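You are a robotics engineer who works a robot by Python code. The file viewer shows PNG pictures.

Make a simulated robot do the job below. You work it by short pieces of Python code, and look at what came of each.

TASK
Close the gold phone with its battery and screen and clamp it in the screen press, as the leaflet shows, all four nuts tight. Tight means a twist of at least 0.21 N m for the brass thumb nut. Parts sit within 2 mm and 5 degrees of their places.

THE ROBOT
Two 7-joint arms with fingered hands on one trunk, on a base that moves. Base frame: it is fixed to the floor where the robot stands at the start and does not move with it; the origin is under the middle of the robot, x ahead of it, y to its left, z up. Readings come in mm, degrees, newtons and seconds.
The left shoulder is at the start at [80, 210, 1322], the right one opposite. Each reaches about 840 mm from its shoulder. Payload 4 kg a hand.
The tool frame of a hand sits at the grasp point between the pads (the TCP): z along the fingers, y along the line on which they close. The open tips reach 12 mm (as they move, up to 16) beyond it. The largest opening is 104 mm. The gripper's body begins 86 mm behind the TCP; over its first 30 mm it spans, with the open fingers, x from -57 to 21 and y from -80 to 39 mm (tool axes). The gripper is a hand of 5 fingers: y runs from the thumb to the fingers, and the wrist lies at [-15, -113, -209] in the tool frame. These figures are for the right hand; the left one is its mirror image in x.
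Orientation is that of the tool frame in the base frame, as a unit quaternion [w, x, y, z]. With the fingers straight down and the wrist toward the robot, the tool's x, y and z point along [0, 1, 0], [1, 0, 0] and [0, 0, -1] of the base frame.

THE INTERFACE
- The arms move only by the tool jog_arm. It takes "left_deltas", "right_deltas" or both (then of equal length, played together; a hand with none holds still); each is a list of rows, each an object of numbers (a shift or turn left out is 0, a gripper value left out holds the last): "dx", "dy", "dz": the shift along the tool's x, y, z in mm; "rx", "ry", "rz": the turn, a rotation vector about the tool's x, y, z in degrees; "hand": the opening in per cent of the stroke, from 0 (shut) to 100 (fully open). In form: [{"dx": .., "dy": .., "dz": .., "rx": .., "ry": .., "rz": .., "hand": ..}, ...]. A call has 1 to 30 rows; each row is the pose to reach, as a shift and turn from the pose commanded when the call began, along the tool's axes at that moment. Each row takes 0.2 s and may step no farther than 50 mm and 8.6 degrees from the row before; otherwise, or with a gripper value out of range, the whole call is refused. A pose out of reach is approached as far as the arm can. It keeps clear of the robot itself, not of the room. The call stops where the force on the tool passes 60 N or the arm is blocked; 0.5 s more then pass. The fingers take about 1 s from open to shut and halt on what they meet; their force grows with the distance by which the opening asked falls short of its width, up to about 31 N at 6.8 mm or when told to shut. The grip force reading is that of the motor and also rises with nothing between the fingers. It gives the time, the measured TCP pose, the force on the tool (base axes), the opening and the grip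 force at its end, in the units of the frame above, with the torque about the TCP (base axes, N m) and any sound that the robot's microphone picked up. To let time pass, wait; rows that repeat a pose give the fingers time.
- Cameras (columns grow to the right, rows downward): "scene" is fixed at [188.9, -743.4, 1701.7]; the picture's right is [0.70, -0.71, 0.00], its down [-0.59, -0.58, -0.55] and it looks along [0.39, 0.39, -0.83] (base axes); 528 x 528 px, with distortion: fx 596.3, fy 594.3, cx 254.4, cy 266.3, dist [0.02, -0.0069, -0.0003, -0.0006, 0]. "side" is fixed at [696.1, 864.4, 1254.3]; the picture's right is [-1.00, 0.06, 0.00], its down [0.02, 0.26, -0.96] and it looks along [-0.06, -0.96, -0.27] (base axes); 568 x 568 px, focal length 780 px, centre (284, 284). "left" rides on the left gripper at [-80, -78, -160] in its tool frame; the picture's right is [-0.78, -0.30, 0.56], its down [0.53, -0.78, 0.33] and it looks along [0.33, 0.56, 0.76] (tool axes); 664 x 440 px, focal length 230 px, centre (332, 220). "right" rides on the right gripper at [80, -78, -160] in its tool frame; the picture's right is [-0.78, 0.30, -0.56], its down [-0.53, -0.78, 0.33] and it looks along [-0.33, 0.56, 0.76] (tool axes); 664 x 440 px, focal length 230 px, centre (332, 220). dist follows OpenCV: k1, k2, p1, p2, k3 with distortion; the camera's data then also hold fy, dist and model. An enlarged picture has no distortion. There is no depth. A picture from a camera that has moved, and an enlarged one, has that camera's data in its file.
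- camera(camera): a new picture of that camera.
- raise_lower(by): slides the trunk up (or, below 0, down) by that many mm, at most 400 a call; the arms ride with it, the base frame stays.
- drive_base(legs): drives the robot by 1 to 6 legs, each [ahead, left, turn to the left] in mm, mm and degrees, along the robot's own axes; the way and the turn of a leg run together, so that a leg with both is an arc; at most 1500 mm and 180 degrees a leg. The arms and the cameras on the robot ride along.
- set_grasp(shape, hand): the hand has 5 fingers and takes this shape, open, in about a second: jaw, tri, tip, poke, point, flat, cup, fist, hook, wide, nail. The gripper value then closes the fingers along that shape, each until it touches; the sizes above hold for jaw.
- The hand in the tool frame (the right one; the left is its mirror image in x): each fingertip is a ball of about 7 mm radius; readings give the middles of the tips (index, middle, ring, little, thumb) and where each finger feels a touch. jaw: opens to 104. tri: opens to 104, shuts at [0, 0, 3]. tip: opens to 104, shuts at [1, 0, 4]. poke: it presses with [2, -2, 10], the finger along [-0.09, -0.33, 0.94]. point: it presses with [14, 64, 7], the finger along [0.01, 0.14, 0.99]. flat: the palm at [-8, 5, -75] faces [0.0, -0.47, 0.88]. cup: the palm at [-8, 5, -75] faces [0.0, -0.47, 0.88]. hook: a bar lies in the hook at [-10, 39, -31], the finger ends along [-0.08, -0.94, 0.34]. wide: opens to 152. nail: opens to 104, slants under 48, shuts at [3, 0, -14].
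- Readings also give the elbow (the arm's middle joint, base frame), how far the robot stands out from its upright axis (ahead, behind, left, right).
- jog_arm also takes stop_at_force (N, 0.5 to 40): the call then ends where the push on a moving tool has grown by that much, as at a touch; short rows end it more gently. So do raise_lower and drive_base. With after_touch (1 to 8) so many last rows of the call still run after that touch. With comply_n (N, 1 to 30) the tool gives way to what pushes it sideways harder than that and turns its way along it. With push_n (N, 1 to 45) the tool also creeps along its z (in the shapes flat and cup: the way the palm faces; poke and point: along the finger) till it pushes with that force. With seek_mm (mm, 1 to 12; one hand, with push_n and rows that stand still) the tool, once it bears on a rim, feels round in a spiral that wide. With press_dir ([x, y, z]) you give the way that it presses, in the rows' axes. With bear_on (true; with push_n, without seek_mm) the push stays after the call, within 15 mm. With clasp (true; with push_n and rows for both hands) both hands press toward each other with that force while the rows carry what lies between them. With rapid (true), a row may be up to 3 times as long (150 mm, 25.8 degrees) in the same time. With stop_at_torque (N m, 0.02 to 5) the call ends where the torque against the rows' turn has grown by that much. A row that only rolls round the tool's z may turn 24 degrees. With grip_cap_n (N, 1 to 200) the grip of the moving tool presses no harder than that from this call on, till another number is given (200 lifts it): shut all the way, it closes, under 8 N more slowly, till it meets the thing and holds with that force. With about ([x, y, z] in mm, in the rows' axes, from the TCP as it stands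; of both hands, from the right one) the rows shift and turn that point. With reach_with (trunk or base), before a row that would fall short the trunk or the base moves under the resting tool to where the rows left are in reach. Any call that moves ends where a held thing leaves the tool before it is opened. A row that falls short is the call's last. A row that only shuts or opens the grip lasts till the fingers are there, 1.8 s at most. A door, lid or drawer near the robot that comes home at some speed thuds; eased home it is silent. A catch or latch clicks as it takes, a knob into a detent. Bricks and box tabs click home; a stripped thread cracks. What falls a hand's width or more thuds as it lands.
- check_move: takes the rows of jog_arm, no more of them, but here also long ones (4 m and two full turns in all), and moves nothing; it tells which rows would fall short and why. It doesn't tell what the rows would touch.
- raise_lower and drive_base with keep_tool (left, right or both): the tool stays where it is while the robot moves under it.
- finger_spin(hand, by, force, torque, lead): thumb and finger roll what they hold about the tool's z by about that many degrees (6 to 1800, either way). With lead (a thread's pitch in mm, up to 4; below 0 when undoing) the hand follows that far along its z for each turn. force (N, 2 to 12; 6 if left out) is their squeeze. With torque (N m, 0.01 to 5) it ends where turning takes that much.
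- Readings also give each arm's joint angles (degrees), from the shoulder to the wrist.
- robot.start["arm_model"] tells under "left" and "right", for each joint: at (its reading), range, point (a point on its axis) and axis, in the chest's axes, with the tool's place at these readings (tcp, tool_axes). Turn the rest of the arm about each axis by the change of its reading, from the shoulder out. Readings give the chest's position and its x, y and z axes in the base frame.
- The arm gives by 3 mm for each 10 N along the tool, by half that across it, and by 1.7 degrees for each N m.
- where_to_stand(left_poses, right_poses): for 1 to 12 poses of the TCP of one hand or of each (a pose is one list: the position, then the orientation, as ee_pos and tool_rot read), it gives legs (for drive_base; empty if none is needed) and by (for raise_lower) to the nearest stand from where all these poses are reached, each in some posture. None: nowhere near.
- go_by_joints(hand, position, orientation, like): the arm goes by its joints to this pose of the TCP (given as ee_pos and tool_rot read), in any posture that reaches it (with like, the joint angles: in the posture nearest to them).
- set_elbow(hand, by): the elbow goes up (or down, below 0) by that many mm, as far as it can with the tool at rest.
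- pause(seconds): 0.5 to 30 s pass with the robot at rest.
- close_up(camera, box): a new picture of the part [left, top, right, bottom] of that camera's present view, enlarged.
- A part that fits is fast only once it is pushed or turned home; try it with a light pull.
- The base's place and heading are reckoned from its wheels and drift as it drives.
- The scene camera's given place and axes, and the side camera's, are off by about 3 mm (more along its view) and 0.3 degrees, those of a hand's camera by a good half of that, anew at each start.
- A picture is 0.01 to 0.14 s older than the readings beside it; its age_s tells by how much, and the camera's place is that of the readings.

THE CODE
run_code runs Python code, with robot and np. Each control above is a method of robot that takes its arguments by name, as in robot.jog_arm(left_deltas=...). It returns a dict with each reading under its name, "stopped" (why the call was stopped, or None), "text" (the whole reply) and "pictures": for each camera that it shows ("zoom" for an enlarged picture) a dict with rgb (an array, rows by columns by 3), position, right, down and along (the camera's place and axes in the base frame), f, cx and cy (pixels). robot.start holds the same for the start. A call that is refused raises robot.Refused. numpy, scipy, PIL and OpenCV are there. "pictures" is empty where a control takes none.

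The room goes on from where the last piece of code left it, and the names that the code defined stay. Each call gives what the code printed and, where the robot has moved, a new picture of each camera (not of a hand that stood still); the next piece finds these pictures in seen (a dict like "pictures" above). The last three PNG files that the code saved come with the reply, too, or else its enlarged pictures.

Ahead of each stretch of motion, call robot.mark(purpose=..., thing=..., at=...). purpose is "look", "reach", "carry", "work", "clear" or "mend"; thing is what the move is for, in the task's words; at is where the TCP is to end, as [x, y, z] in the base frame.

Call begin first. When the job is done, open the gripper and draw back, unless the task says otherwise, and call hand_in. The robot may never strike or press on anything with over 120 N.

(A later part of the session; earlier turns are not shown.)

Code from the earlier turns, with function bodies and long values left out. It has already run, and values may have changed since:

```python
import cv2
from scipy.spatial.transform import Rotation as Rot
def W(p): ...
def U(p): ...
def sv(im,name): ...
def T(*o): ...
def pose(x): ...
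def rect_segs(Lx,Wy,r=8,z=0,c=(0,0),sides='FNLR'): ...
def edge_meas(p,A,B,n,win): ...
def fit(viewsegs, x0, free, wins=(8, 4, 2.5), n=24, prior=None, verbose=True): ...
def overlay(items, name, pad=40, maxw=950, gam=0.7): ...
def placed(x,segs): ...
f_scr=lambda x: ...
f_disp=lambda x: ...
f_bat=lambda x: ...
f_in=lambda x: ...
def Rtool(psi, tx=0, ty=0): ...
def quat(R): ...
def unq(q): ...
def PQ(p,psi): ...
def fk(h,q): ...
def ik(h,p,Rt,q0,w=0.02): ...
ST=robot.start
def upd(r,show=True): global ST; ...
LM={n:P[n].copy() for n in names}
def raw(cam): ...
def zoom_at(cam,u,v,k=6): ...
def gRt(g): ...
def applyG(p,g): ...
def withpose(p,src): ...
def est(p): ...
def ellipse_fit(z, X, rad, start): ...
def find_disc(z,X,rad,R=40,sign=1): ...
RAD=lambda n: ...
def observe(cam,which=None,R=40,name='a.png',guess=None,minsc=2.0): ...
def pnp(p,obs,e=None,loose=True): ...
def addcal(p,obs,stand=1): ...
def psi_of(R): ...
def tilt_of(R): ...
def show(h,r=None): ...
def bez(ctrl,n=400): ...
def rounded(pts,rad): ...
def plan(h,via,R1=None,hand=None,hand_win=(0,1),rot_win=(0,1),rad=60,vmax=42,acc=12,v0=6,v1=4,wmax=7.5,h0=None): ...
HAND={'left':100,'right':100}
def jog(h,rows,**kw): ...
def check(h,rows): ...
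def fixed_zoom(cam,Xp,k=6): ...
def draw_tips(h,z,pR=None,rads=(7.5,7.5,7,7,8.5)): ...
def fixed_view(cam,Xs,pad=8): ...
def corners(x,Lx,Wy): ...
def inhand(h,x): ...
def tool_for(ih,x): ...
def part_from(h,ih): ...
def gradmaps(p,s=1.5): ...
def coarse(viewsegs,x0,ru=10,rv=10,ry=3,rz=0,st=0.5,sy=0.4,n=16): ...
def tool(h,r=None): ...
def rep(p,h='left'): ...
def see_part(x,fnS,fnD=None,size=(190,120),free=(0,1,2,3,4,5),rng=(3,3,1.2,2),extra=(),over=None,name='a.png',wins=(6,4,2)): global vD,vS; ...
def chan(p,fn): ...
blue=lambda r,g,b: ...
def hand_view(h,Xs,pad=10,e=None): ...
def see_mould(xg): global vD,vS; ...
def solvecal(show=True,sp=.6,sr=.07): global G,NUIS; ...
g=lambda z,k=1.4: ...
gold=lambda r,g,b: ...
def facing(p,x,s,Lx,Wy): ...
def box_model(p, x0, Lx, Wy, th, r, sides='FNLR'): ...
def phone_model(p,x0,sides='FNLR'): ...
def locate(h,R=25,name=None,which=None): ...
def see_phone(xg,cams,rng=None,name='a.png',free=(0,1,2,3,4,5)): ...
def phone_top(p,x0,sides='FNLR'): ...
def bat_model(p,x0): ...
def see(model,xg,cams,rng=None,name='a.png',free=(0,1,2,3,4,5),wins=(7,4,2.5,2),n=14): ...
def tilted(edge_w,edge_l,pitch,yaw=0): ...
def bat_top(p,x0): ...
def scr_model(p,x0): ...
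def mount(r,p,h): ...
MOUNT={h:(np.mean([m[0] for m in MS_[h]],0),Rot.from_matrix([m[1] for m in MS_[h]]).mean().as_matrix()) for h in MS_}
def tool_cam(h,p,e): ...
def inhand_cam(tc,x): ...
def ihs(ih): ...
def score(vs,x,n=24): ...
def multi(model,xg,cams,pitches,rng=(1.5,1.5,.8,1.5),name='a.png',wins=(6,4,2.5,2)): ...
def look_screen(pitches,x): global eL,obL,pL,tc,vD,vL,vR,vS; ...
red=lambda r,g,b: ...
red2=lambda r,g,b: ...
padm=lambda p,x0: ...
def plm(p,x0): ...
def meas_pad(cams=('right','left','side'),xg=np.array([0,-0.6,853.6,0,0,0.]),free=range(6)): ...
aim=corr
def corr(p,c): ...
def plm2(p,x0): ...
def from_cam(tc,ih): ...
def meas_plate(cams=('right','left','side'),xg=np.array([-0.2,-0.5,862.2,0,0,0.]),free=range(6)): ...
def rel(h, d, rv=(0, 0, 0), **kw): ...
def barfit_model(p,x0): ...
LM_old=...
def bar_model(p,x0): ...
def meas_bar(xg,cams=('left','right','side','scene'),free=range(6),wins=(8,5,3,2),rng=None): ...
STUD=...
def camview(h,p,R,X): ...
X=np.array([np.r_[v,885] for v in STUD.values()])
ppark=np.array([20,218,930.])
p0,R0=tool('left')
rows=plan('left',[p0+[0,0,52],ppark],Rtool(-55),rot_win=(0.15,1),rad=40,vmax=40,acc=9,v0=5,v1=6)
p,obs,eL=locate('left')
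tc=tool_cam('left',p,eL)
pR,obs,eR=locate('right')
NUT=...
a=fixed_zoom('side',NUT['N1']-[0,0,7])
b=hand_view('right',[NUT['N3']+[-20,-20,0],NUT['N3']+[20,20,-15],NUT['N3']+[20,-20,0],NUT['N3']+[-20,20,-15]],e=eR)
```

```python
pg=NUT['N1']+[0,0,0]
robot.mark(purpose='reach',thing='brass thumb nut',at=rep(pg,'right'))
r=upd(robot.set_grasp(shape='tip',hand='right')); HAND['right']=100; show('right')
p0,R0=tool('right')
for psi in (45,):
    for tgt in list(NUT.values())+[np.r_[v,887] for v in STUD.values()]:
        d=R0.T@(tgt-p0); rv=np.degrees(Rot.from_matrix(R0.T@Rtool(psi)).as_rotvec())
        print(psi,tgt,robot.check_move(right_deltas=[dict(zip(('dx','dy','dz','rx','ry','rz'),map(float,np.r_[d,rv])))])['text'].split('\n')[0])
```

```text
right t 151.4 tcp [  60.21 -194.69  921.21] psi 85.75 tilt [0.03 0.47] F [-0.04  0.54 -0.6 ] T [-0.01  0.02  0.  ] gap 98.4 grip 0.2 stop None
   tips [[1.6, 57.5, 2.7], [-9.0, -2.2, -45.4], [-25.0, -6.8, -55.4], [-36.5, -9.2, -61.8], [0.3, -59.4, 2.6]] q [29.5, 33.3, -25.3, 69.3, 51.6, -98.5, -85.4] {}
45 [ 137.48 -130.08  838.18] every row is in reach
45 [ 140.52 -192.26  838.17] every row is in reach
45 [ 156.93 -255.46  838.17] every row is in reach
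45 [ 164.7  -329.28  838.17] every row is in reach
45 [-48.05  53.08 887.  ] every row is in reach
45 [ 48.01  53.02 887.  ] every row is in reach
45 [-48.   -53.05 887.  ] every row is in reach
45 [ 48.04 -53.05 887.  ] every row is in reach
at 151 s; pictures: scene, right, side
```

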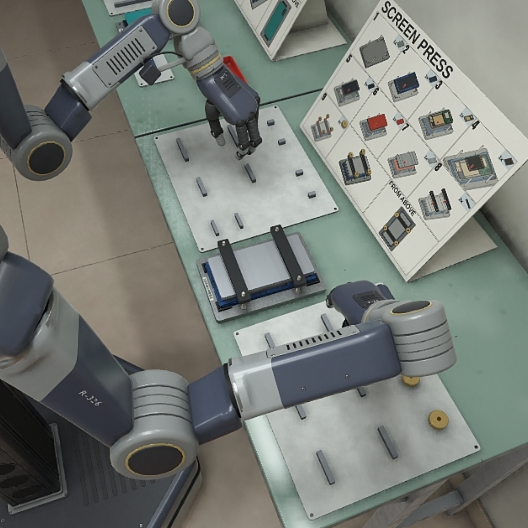

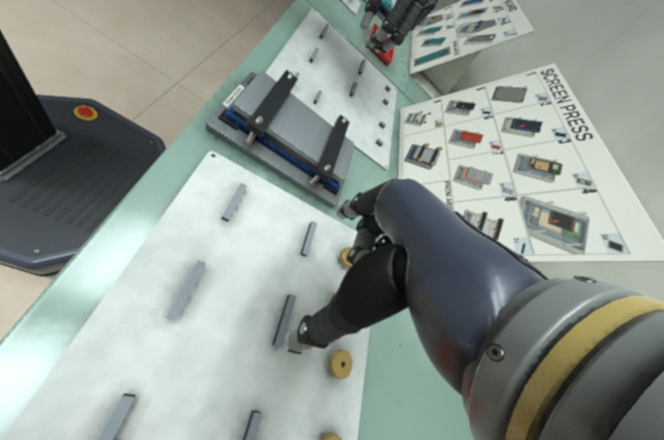

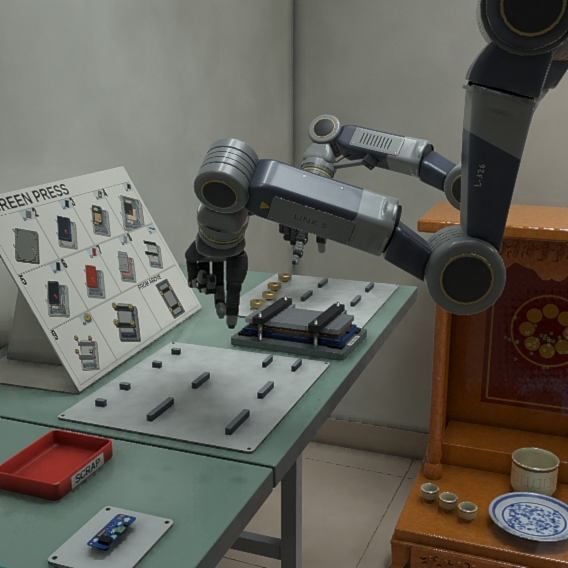

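```python
PSI=42
Rn=Rtool(PSI,0,0)
pg=NUT['N1']-Rn@np.array([0.8,0.5,0])+[0,0,0]
p0,R0=tool('right')
rows=plan('right',[np.r_[pg[:2],895],pg+[0,0,5]],Rn,hand=42,hand_win=(0,0.65),rot_win=(0,0.75),rad=45,vmax=36,acc=8,v0=6,v1=4); print(len(rows))
r=jog('right',rows)
p,obs,eR=locate('right',name='a.png'); tc=tool_cam('right',p,eR); print(tc[0], psi_of(tc[1]), tilt_of(tc[1]))
```

```text
10
right t 153.9 tcp [ 137.85 -130.1   843.11] psi 42.25 tilt [ 0.2  -0.16] F [0.09 0.04 0.7 ] T [ 0.   -0.03 -0.02] gap 42.4 grip 0.1 stop None
   tips [[0.4, 27.9, 4.0], [-8.2, -3.7, -46.8], [-25.0, -6.8, -55.4], [-36.2, -8.4, -61.5], [-0.3, -30.0, 2.5]] q [15.2, 27.3, -22.3, 61.9, 35.4, -59.1, -45.8] {}
    ["right joints allow a turn about the tool's z of: [140.0, -60.0]"]
pnp right [ 0.07  1.37  0.5   0.03  0.06 -0.11] sd [0.19 0.08 0.06 0.02 0.05 0.02] {'FR': 0.1, 'N1': 0.3, 'N3': 0.1, 'TL_fr': 0.2, 'TR_fl': 0.4}
[ 137.17 -130.86  843.14] 42.20254410839315 [ 0.14 -0.15]
at 154 s; pictures: scene, right, side, a.png
```

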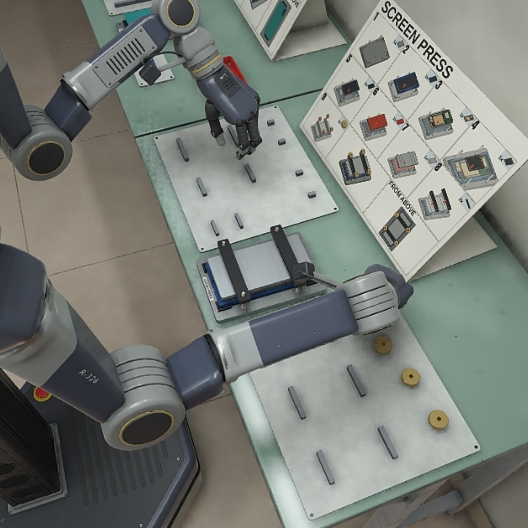

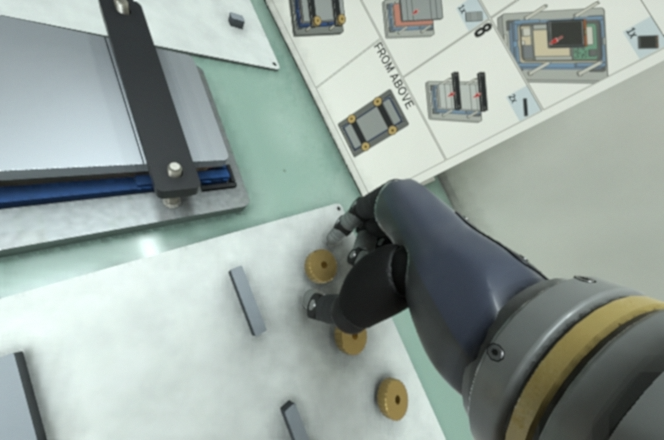

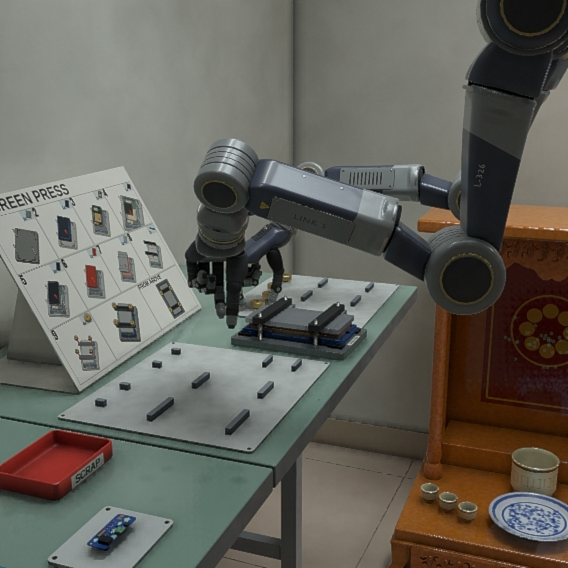

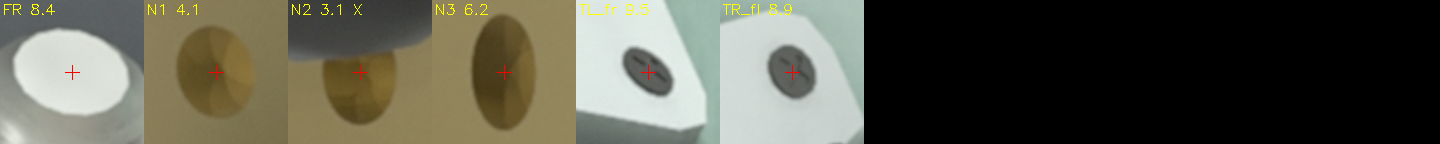

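```python
pt,Rt_=aim('right',tc,np.r_[(NUT['N1']-Rn@np.array([0.5,0.3,0]))[:2],837.8],Rn)
rows=plan('right',[pt],Rt_,vmax=3,acc=2,v0=2.5,v1=1,hand=35)
last=dict(rows[-1]); rows+= [dict(last,hand=31),dict(last,hand=18)]
r=jog('right',rows,grip_cap_n=10)
LM_old['N1']=LM.pop('N1')
p,obs,eR=locate('right'); tc=tool_cam('right',p,eR); print(tc[0], psi_of(tc[1]), tilt_of(tc[1]))
def arc(r,z,a0,a1,step=24):
    n=max(1,int(round((a1-a0)/step))); a=np.radians(np.linspace(a0,a1,n+1)); k=2/(1+np.cos((a[1]-a[0])/2))**1 
    k=1/(1/3+2/3*np.cos((a[1]-a[0])/2)) if False else 1+ (a[1]-a[0])**2/12
    P=np.c_[r*k*np.cos(a),r*k*np.sin(a),np.full(n+1,z)]; return [(P[i],P[i+1]) for i in range(n)]
NR_,NH=13.95,10.0
def nut_model(p,x0):
    R,t=pose(x0); c=R.T@(U(p['position'])-t); az=np.degrees(np.arctan2(c[1],c[0])); el=np.degrees(np.arctan2(c[2],np.hypot(c[0],c[1])))
    segs=arc(NR_-0.3,-0.5,az+100,az+260)+arc(NR_-0.2,-NH+0.5,az-80,az+80)+arc(3.15,0,0,360,45)
    if el<35:
        for s in (90,-90):
            a=np.radians(az+s); segs.append((np.array([NR_*np.cos(a),NR_*np.sin(a),-1.5]),np.array([NR_*np.cos(a),NR_*np.sin(a),-8.5])))
            segs.append((np.array([7*np.cos(a),7*np.sin(a),-13.]),np.array([7*np.cos(a),7*np.sin(a),-14.8])))
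        segs+=arc(7,-15,az-70,az+70,35)
    return lambda x:segs
def meas_nut(xg,cams=('right','left','side'),free=(0,1,2,4,5),wins=(6,4,2.5,2),rng=None,pad=10):
    cs=[np.array(xg[:3])+[a,b,c] for a in(-17,17) for b in(-17,17) for c in(3,-22)]
    vs=[hand_view(c,cs,pad=3,e={'right':eR,'left':eL}[c]) if c in('left','right') else fixed_view(c,cs,pad=pad) for c in cams]
    globals()['VS']=vs
    vm=[(c,nut_model(c,xg)) for c in vs]
    x0=coarse(vm,np.array(xg,float),*rng,n=3) if rng else xg
    y=fit(vm,x0,list(free),wins=wins,n=4,verbose=False); print('nut',np.array(xg[:6]),y[:6])
    overlay([(c,placed(y,f(y))) for c,f in vm],'a.png',pad=80,maxw=700); return y
n1=meas_nut(np.r_[NUT['N1'],0,0,0])
ih_n=inhand_cam(tc,n1); print(ih_n[0])
```

```text
right t 155.9 tcp [ 138.07 -130.1   838.91] psi 42.25 tilt [ 0.2  -0.16] F [ 0.13 -0.05  0.1 ] T [-0.01 -0.02  0.02] gap 27.3 grip 10.0 stop None
   tips [[0.8, 19.5, 2.9], [-8.5, -4.1, -53.1], [-24.8, -7.1, -60.0], [-36.1, -7.1, -66.0], [-0.2, -18.5, 2.0]] q [15.1, 27.2, -22.2, 61.0, 35.6, -58.3, -46.3] {'right_touch': [[0.5, 14.1, 2.6], None, None, None, [-0.5, -12.1, 2.1]]}
    ["right joints allow a turn about the tool's z of: [140.0, -60.0]"]
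pnp right [ 0.76 -0.67 -0.11  0.08  0.06 -0.04] sd [0.19 0.08 0.06 0.02 0.05 0.02] {'FR': 0.1, 'N2': 0.5, 'N3': 0.3, 'TL_fr': 0.3, 'TR_fl': 0.3}
[ 137.   -130.84  837.92] 42.21560490199222 [ 0.17 -0.16]
nut [ 137.48 -130.08  838.18    0.      0.      0.  ] [ 137.47 -129.96  838.48    0.     -0.48    0.83]
[ 0.33  0.94 -0.56]
at 156 s; pictures: scene, right, side, a.png
```

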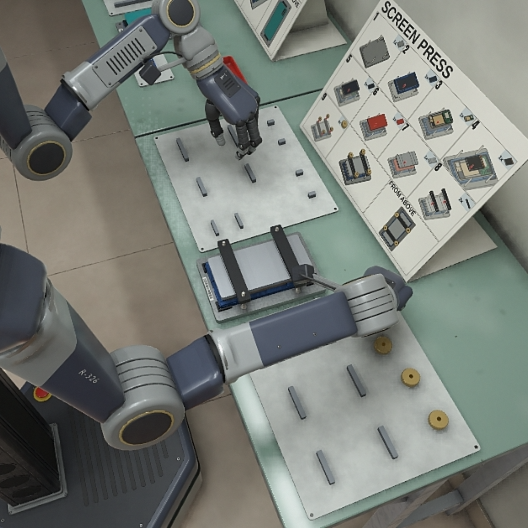

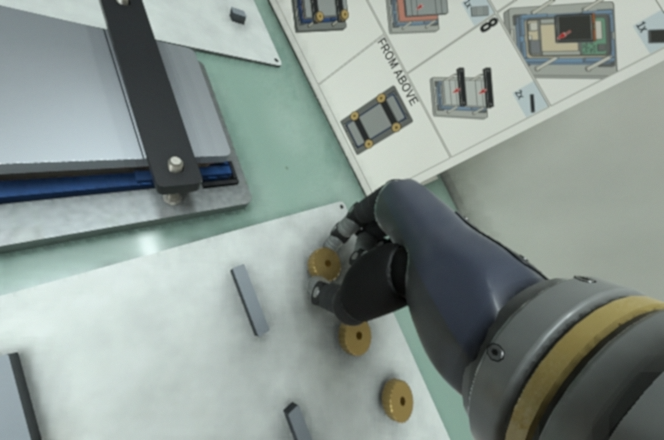

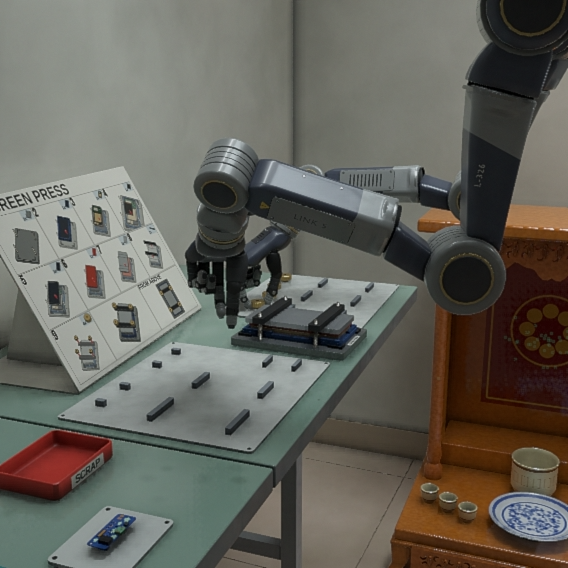

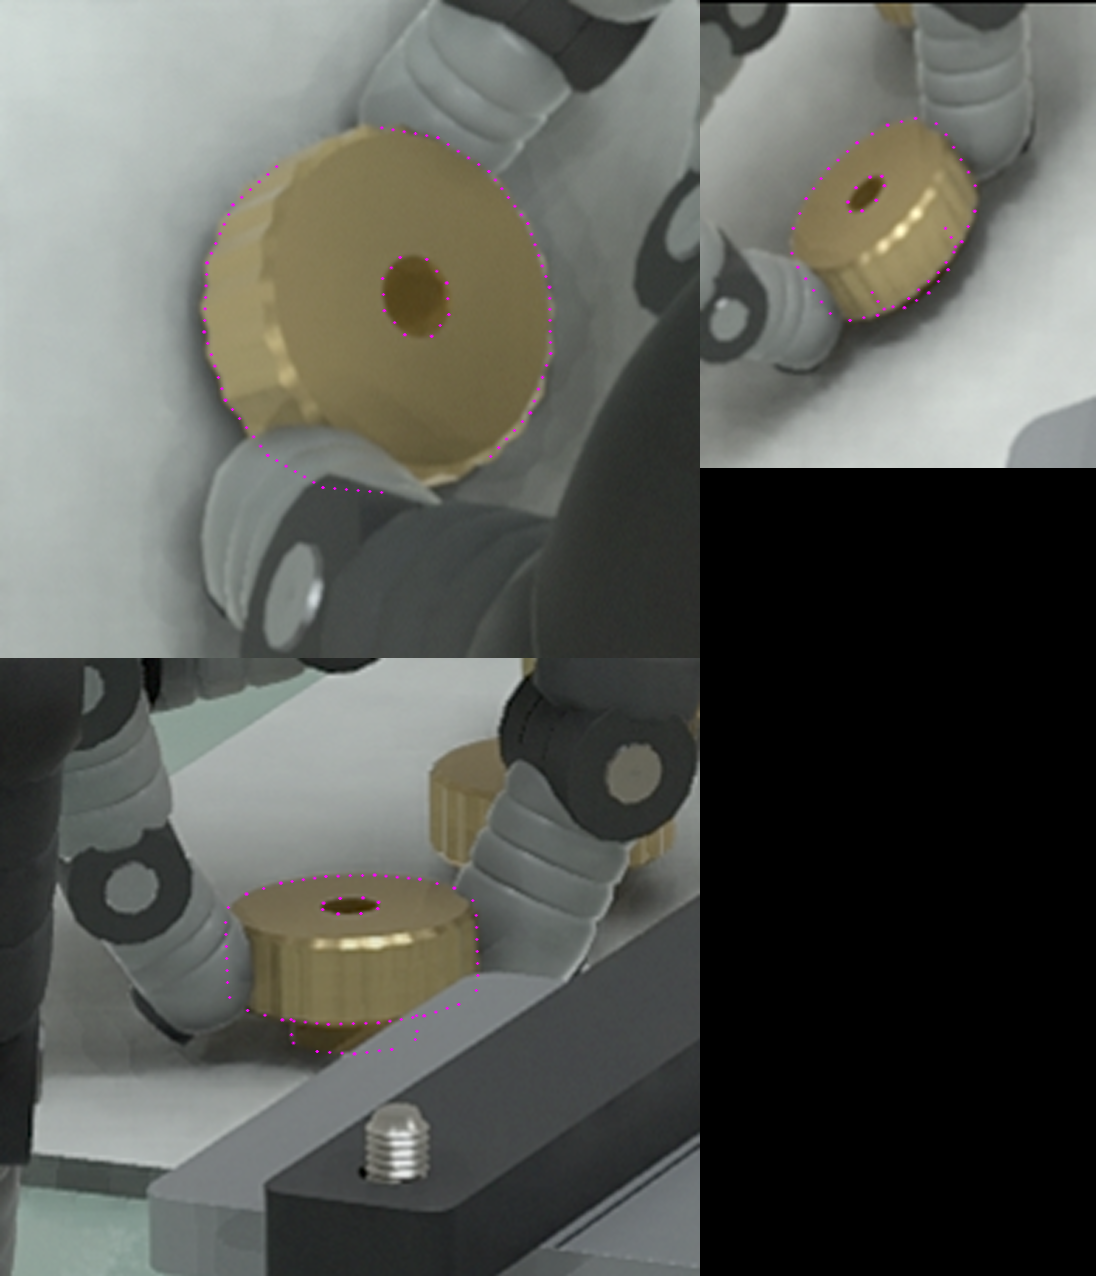

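```python
def carry_nut(st,ztop=897.8):
    p0,R0=tool('right')
    d=np.r_[STUD[st],ztop]-n1[:3]
    ph=p0+d
    via=[p0+[0,0,80],np.r_[ph[:2],918],ph]
    rows=plan('right',via,R0,rad=50,vmax=36,acc=7,v0=4,v1=4); print(len(rows))
    robot.mark(purpose='carry',thing='brass thumb nut',at=rep(ph-[0,0,6.5],'right'))
    return jog('right',rows)
r=carry_nut('FR')
p,obs,eR=locate('right'); tc=tool_cam('right',p,eR); print(tc[0], psi_of(tc[1]), tilt_of(tc[1]))
xg=from_cam(tc,ih_n)
n2=meas_nut(xg,cams=('right','left','side','scene'))
```

```text
10
right t 158.2 tcp [ 48.22 -51.87 897.81] psi 41.77 tilt [-0.13 -0.09] F [-0.67  0.45 -1.4 ] T [-0.02 -0.02  0.  ] gap 27.0 grip 9.7 stop None
   tips [[0.8, 19.5, 2.9], [-9.3, -3.0, -57.8], [-25.5, -5.8, -65.5], [-35.6, -6.1, -71.1], [-0.2, -18.5, 2.0]] q [12.5, 13.5, -28.6, 90.1, 22.5, -68.5, -26.7] {'right_touch': [[0.3, 13.9, 2.9], None, None, None, [-1.1, -12.4, 2.6]]}
    ["right joints allow a turn about the tool's z of: [200.0, -160.0]"]
pnp right [ 0.67 -0.12 -0.35  0.02  0.08 -0.08] sd [0.12 0.11 0.06 0.03 0.02 0.02] {'FL': 0.4, 'N2': 0.2, 'N3': 0.5, 'NL': 0.4, 'NR': 0.4, 'TL_fr': 0.1, 'TL_nr': 0.1, 'TR_nl': 0.6}
[ 47.95 -52.81 898.  ] 41.88745059913848 [-0.22 -0.11]
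nut [ 48.43 -51.93 898.55  -0.33  -0.43   1.22] [ 48.43 -51.97 898.54  -0.33   0.12   1.64]
at 158 s; pictures: scene, right, side, a.png
```

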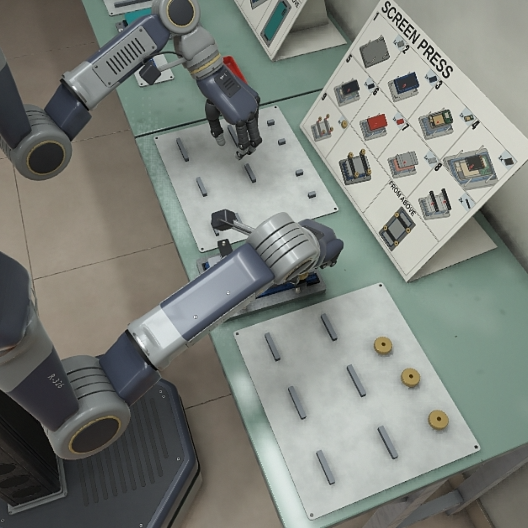

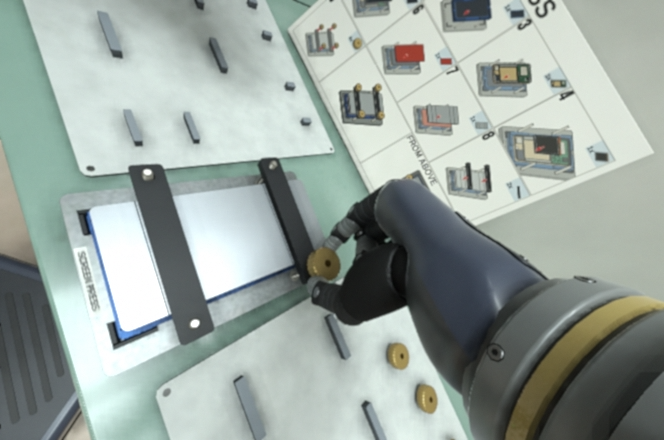

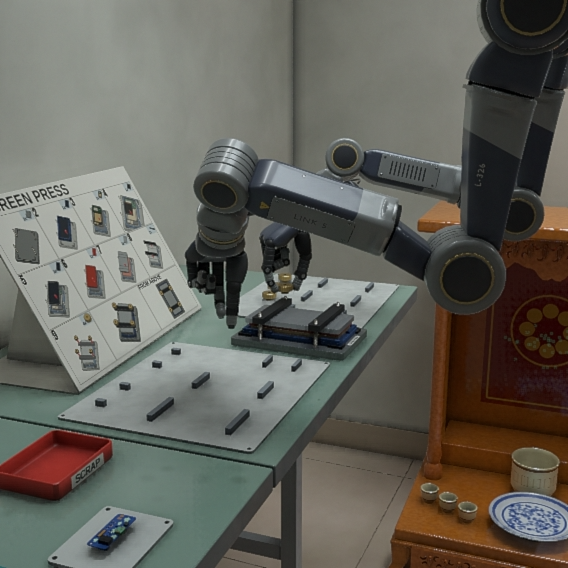

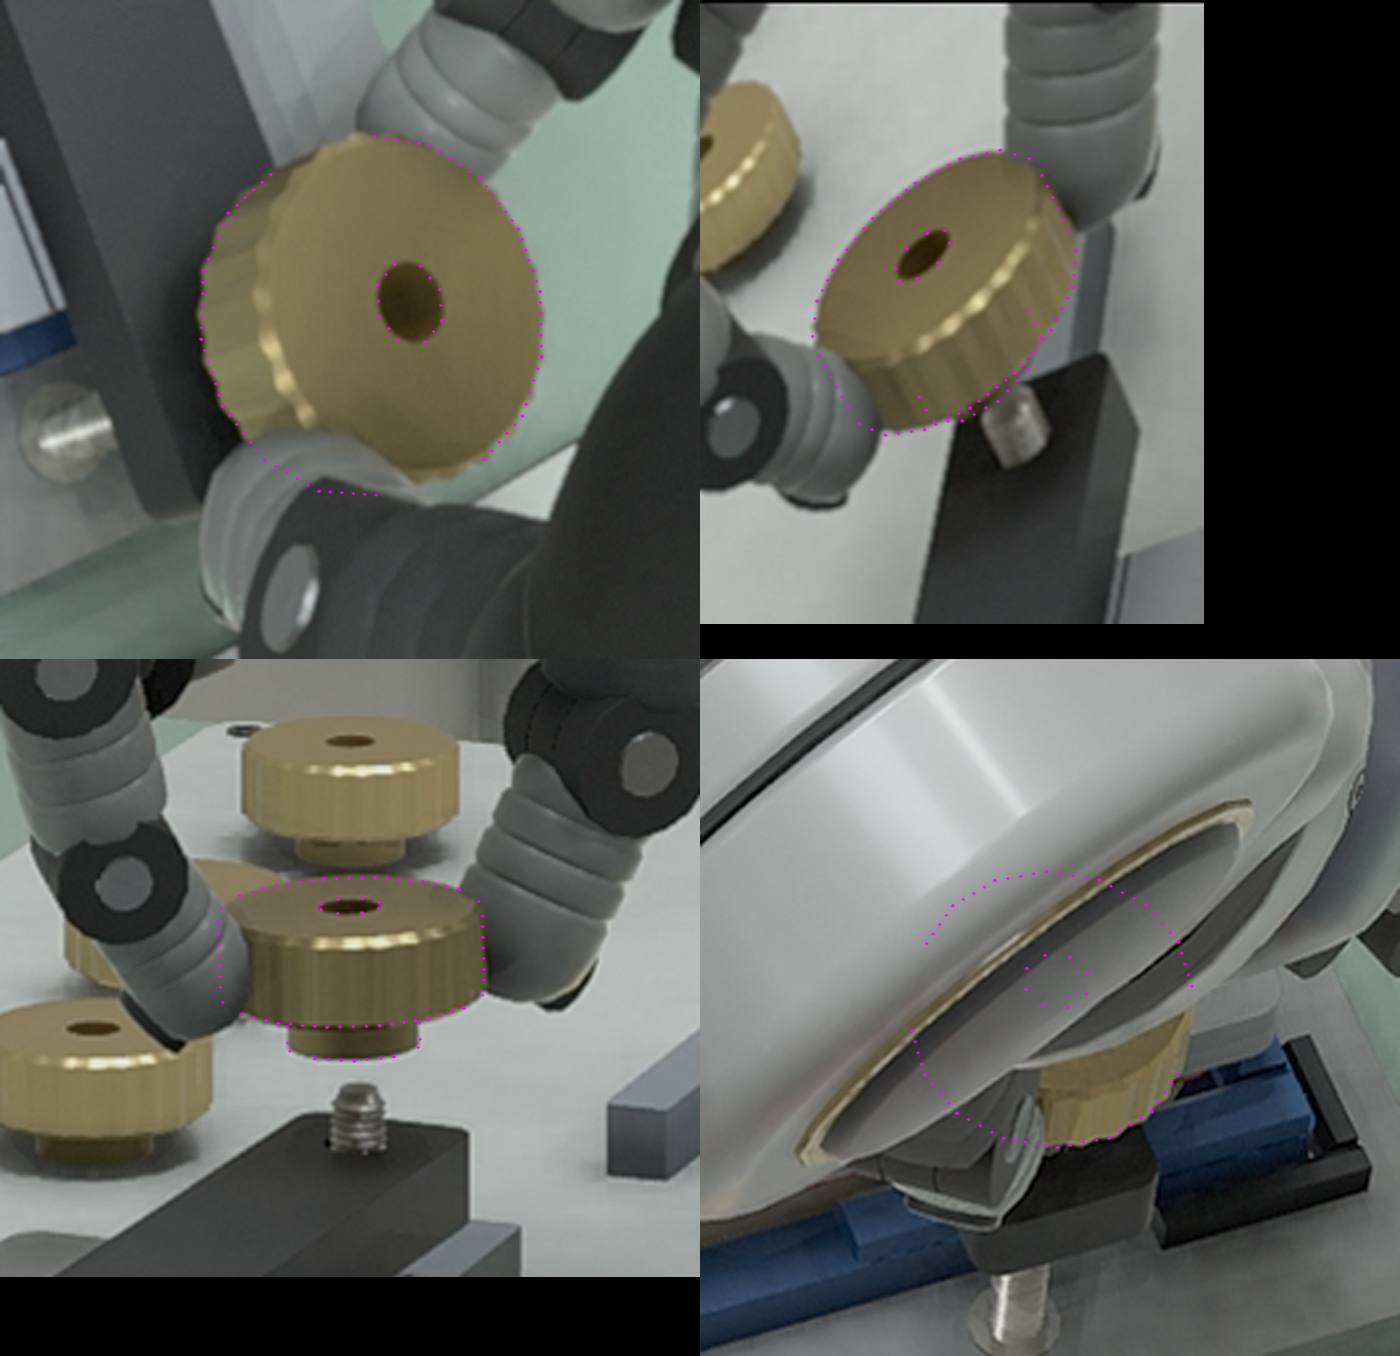

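```python
def nut_to(x,st,ztop,k=0.8,gain=0.85):
    ih=inhand('right',x); Rx,tx_=pose(x); bot=tx_+Rx@np.array([0,0,-15.])
    xt=np.array([0,0,ztop,x[3],x[4]*(1-k),x[5]*(1-k)]); Rt2,_=pose(xt)
    b=bot[:2]+gain*(STUD[st]-bot[:2]); xt[:2]=b-(Rt2@np.array([0,0,-15.]))[:2]
    print('hub offset',bot[:2]-STUD[st],'z above tip',bot[2]-878.45)
    return tool_for(ih,xt)
pt,Rt_=nut_to(n2,'FR',894.3)
rows=plan('right',[pt],Rt_,vmax=2.5,acc=2,v0=2,v1=1); print(len(rows))
r=jog('right',rows)
p,obs,eR=locate('right'); tc=tool_cam('right',p,eR); print(tc[0], psi_of(tc[1]), tilt_of(tc[1]))
n3=meas_nut(np.r_[STUD['FR'],894.3,0,0,0])
_=nut_to(n3,'FR',891)
```

```text
hub offset [-0.04  1.12] z above tip 5.093071025642757
2
right t 159.0 tcp [ 48.43 -53.43 892.01] psi 41.78 tilt [ 1.57 -0.31] F [-0.45  0.23 -1.  ] T [0.02 0.01 0.  ] gap 26.8 grip 10.0 stop None
   tips [[0.8, 19.5, 2.9], [-9.3, -3.0, -57.8], [-25.3, -4.1, -66.1], [-35.6, -6.1, -71.1], [0.4, -17.5, 1.7]] q [12.9, 12.0, -28.6, 90.4, 21.9, -66.3, -28.1] {'right_touch': [[1.2, 14.2, 3.1], None, None, None, [0.1, -13.0, 1.9]]}
    ["right joints allow a turn about the tool's z of: [200.0, -160.0]"]
pnp right [-0.15 -0.65 -0.29  0.04  0.03 -0.03] sd [0.11 0.11 0.06 0.02 0.02 0.02] {'FL': 0.4, 'N2': 0.2, 'N3': 0.6, 'NL': 0.4, 'NR': 0.4, 'TL_fr': 0.2, 'TL_nr': 0.1, 'TR_nl': 0.4}
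[ 48.11 -53.96 893.71] 41.91700112379996 [ 1.4  -0.26]
nut [ 48.04 -53.05 894.3    0.     0.     0.  ] [ 48.38 -52.95 894.16   0.     0.16  -0.11]
hub offset [0.36 0.15] z above tip 0.7149545355116516
at 159 s; pictures: scene, right, side, a.png
```

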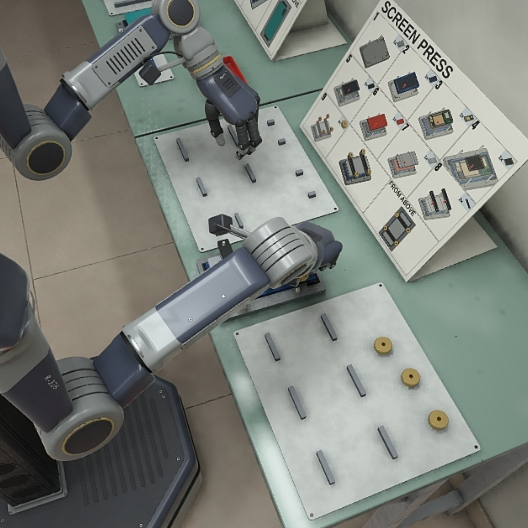

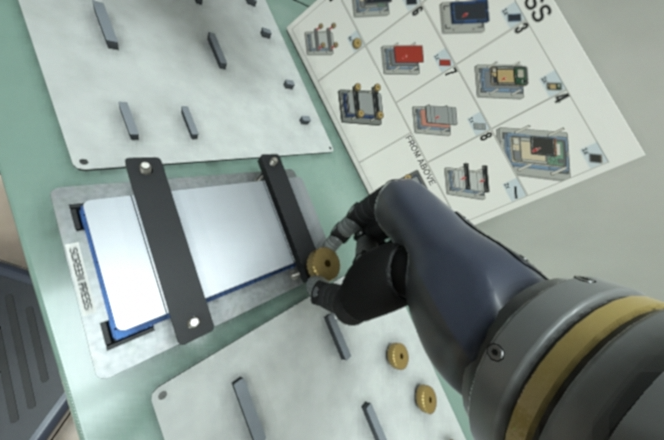

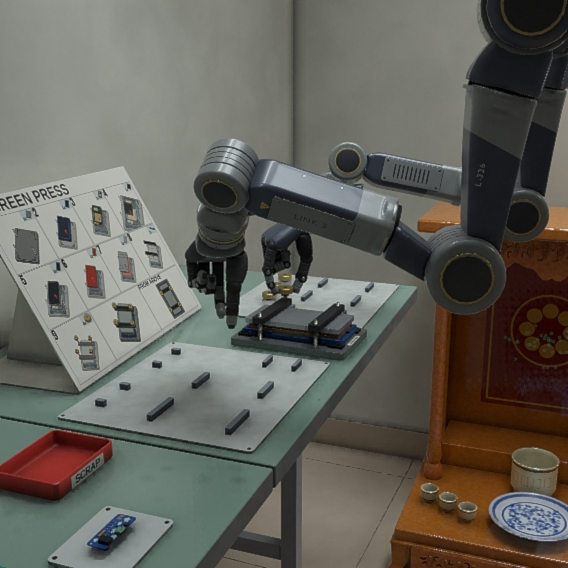

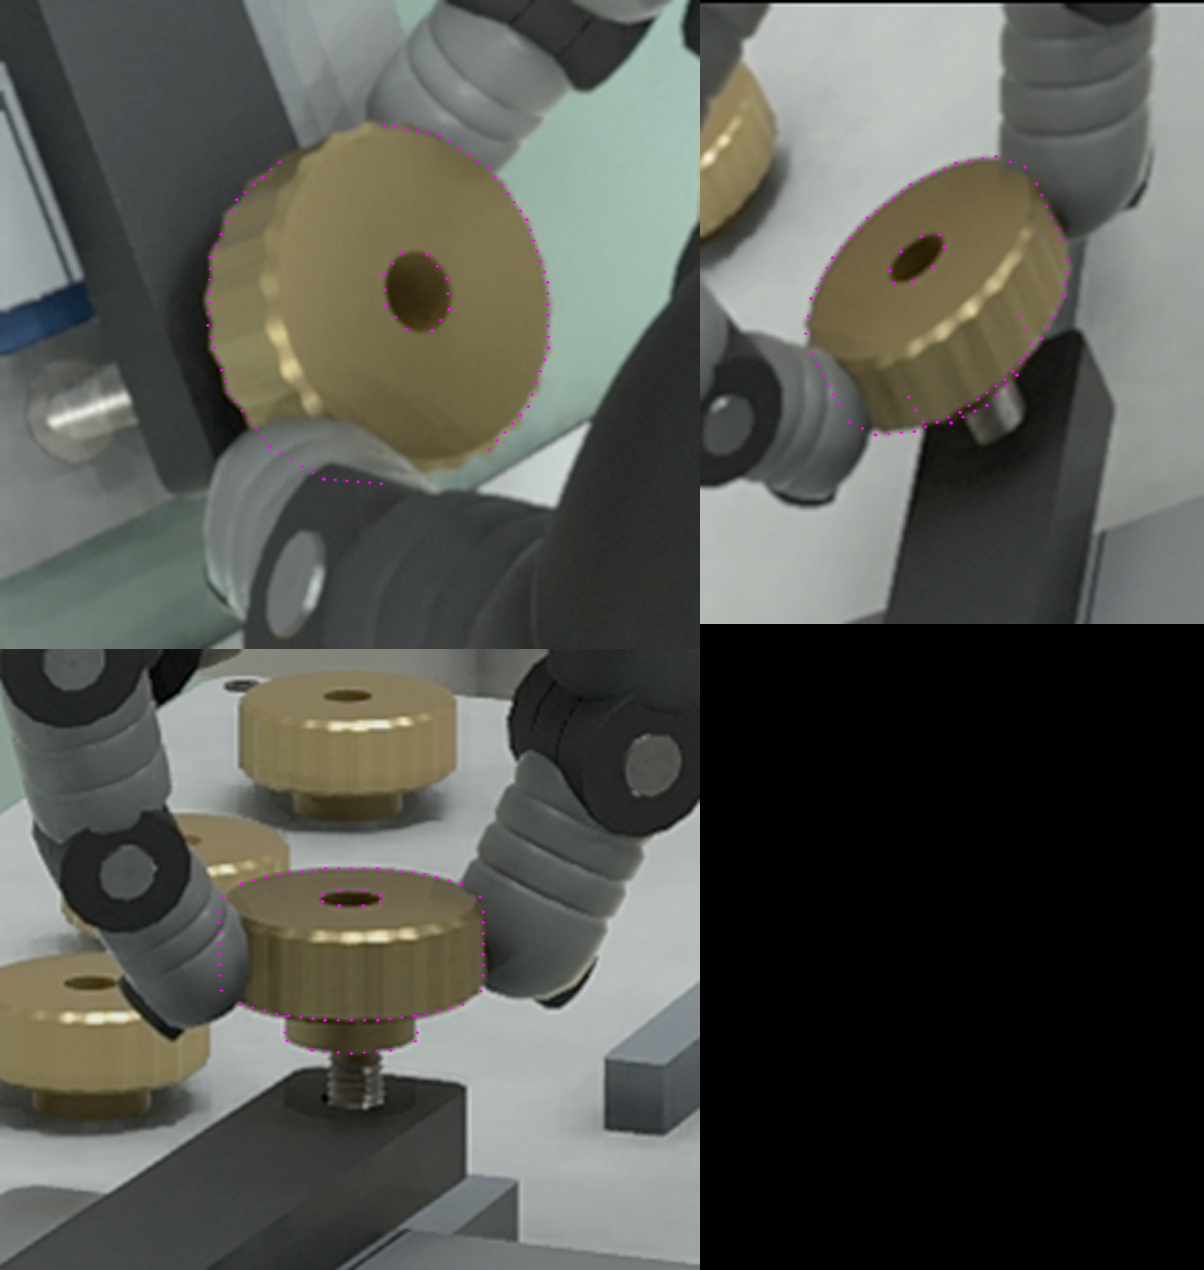

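```python
c=[-0.2,-0.05]
rows=[rel('right',c+[-dz]) for dz in (0.8,1.5,2.1,2.7,3.3,3.9,4.5)]
r=jog('right',rows,stop_at_force=2.5)
p,obs,eR=locate('right'); tc=tool_cam('right',p,eR); print(tc[0], psi_of(tc[1]), tilt_of(tc[1]))
n4=meas_nut(np.r_[STUD['FR'],tc[0][2]+0.5,0,0,0])
_=nut_to(n4,'FR',891)
```

```text
right t 160.9 tcp [ 49.15 -52.85 888.71] psi 41.78 tilt [ 1.46 -0.28] F [ 0.36  0.85 -0.2 ] T [-0.02  0.02 -0.02] gap 26.8 grip 10.2 stop None
   tips [[0.8, 19.5, 2.9], [-9.3, -3.0, -57.8], [-25.3, -4.1, -66.1], [-35.6, -6.1, -71.1], [1.1, -18.8, 2.6]] q [13.0, 11.7, -28.6, 89.8, 21.9, -65.6, -28.5] {'right_touch': [[0.6, 14.8, 3.1], None, None, None, [0.1, -13.8, 1.7]]}
    ["right joints allow a turn about the tool's z of: [190.0, -160.0]"]
pnp right [ 0.51  0.45  0.73  0.15  0.01 -0.09] sd [0.1  0.1  0.05 0.02 0.02 0.02] {'FL': 0.3, 'N2': 0.3, 'N3': 0.6, 'NL': 0.4, 'NR': 0.4, 'TL_fr': 0.2, 'TL_nr': 0.1, 'TR_nl': 0.5}
[ 47.86 -54.12 889.63] 41.93077817000747 [ 1.39 -0.24]
nut [ 48.04 -53.05 890.13   0.     0.     0.  ] [ 47.84 -53.01 890.44   0.    -0.27  -0.18]
hub offset [-0.16 -0.03] z above tip -3.013007193817998
at 161 s; pictures: scene, right, side, a.png
```

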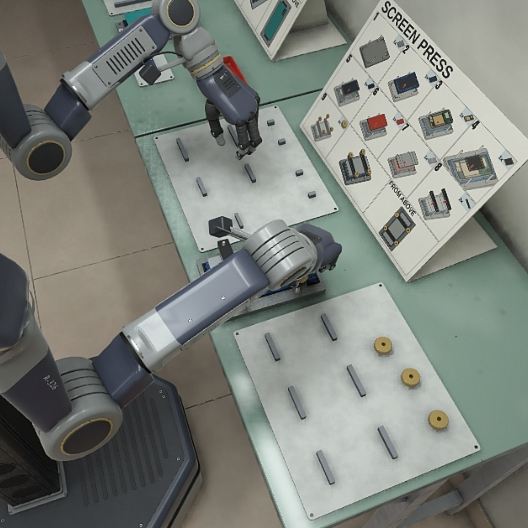

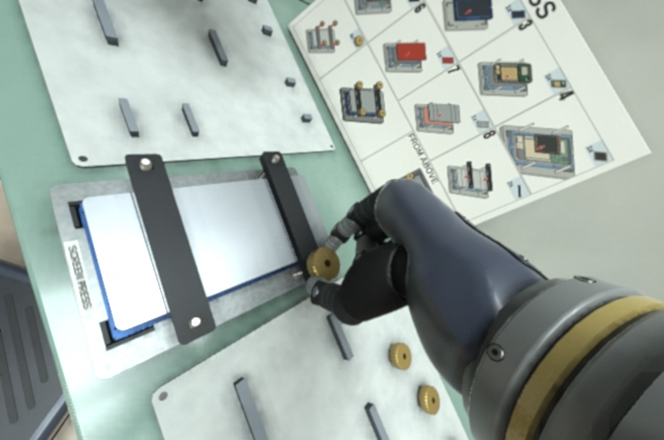

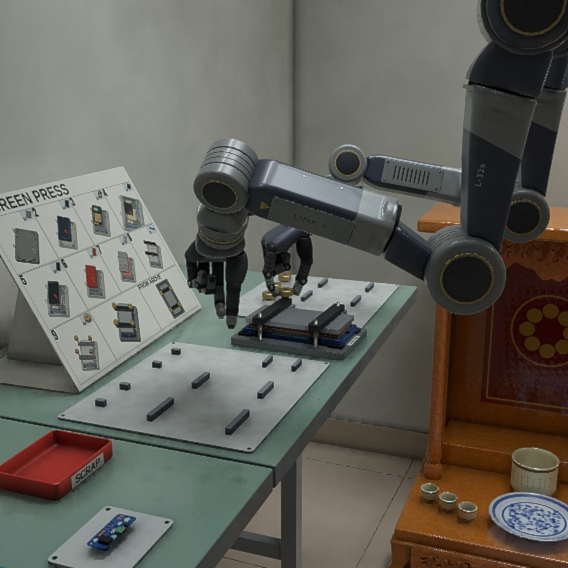

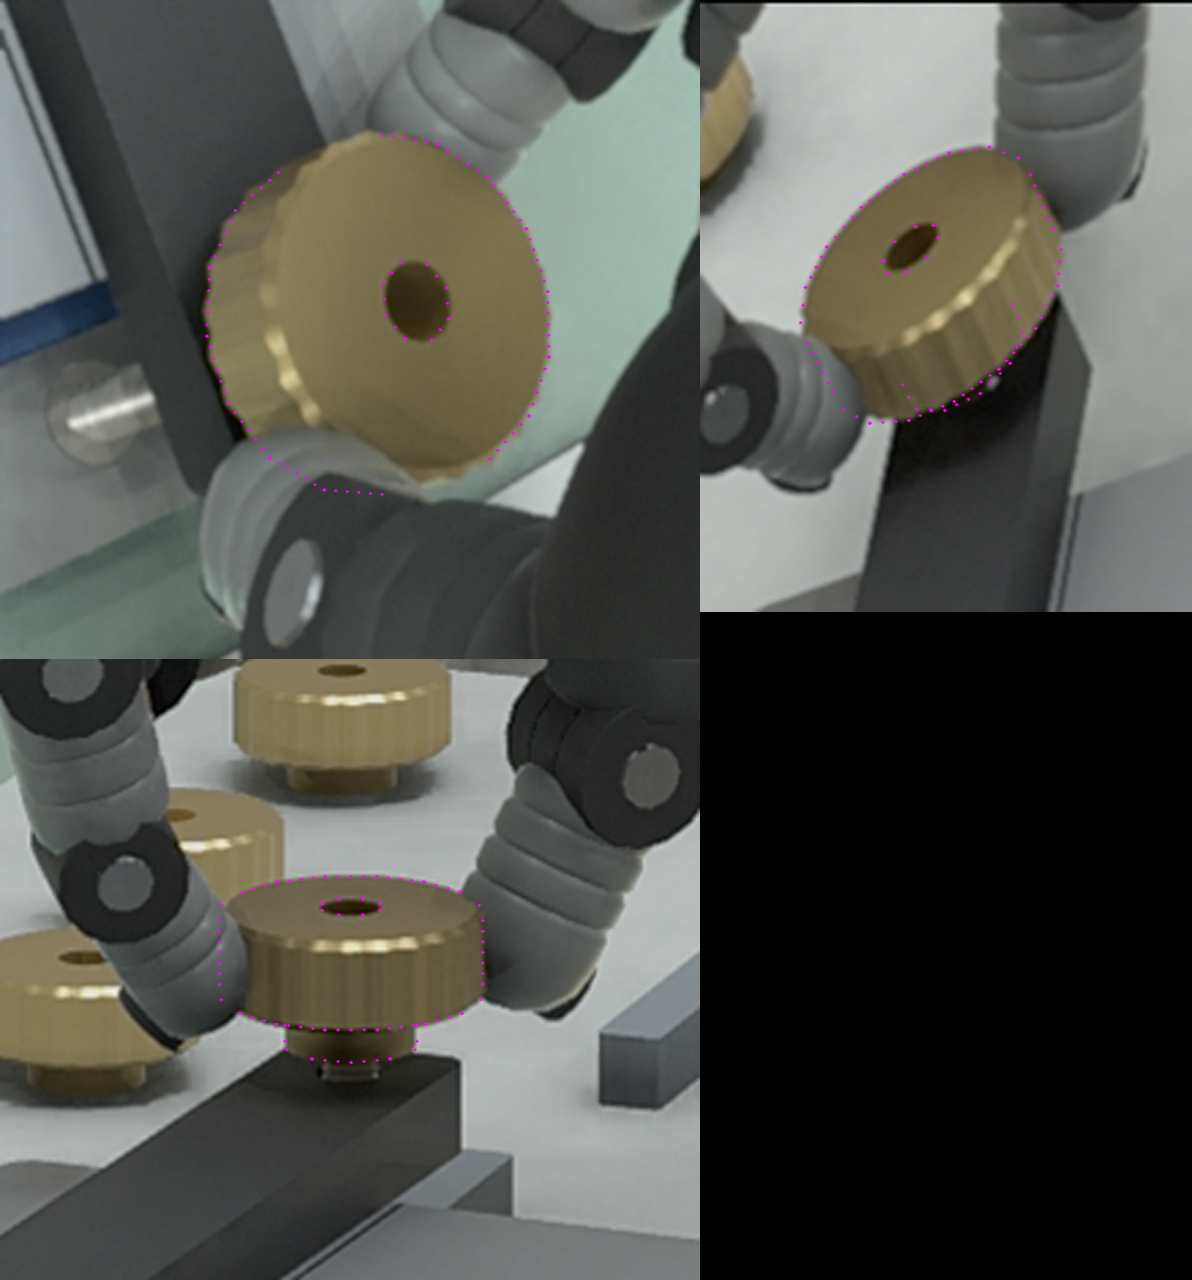

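```python
def spin(**kw):
    t0=ST['time_s']; r=upd(robot.finger_spin(hand='right',**kw)); show('right')
    print('   dt',round(r['time_s']-t0,1),[l for l in r['text'].split('\n') if not l.startswith(('left_','right_','time_s','trunk','robot x','stands','chest'))]); return r
def look_nut(st,z=None,cams=('right','left','side')):
    global eR,tc
    p,obs,eR=locate('right'); tc=tool_cam('right',p,eR); print(tc[0], psi_of(tc[1]), tilt_of(tc[1]))
    return meas_nut(np.r_[STUD[st],z or tc[0][2]+0.7,0,0,0],cams=cams,rng=(0.5,0.5,0,1.5))
LM_old['FR']=LM.pop('FR')
robot.mark(purpose='work',thing='brass thumb nut',at=rep(np.r_[STUD['FR'],886.5],'right'))
r=spin(by=360,force=6,torque=0.08,lead=1.0)
n5=look_nut('FR')
```

```text
right t 179.5 tcp [ 48.88 -52.54 888.61] psi 41.78 tilt [ 1.46 -0.28] F [ 0.09  0.27 -0.2 ] T [-0.01 -0.02 -0.01] gap 33.2 grip 0.0 stop None
   tips [[4.5, 22.0, 4.0], [-8.9, -2.9, -51.4], [-25.0, -6.6, -59.3], [-37.1, -6.5, -65.8], [-4.9, -21.2, 2.9]] q [12.9, 11.7, -28.6, 89.7, 21.9, -65.5, -28.5] {}
   dt 18.6 ['fingers rolled: 360.0', 'strokes: 9']
pnp right [-0.15 -0.06 -1.42 -0.02 -0.03 -0.  ] sd [0.1  0.1  0.05 0.02 0.02 0.02] {'FL': 0.4, 'N2': 0.3, 'N3': 0.5, 'NL': 0.4, 'NR': 0.4, 'TL_fr': 0.2, 'TL_nr': 0.1, 'TR_nl': 0.5}
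[ 47.69 -54.07 888.59] 41.919591950531505 [ 1.37 -0.23]
nut [ 48.04 -53.05 889.29   0.     0.     0.  ] [ 47.85 -53.   889.12   0.    -0.26  -0.06]
at 179 s; pictures: scene, right, side, a.png
```

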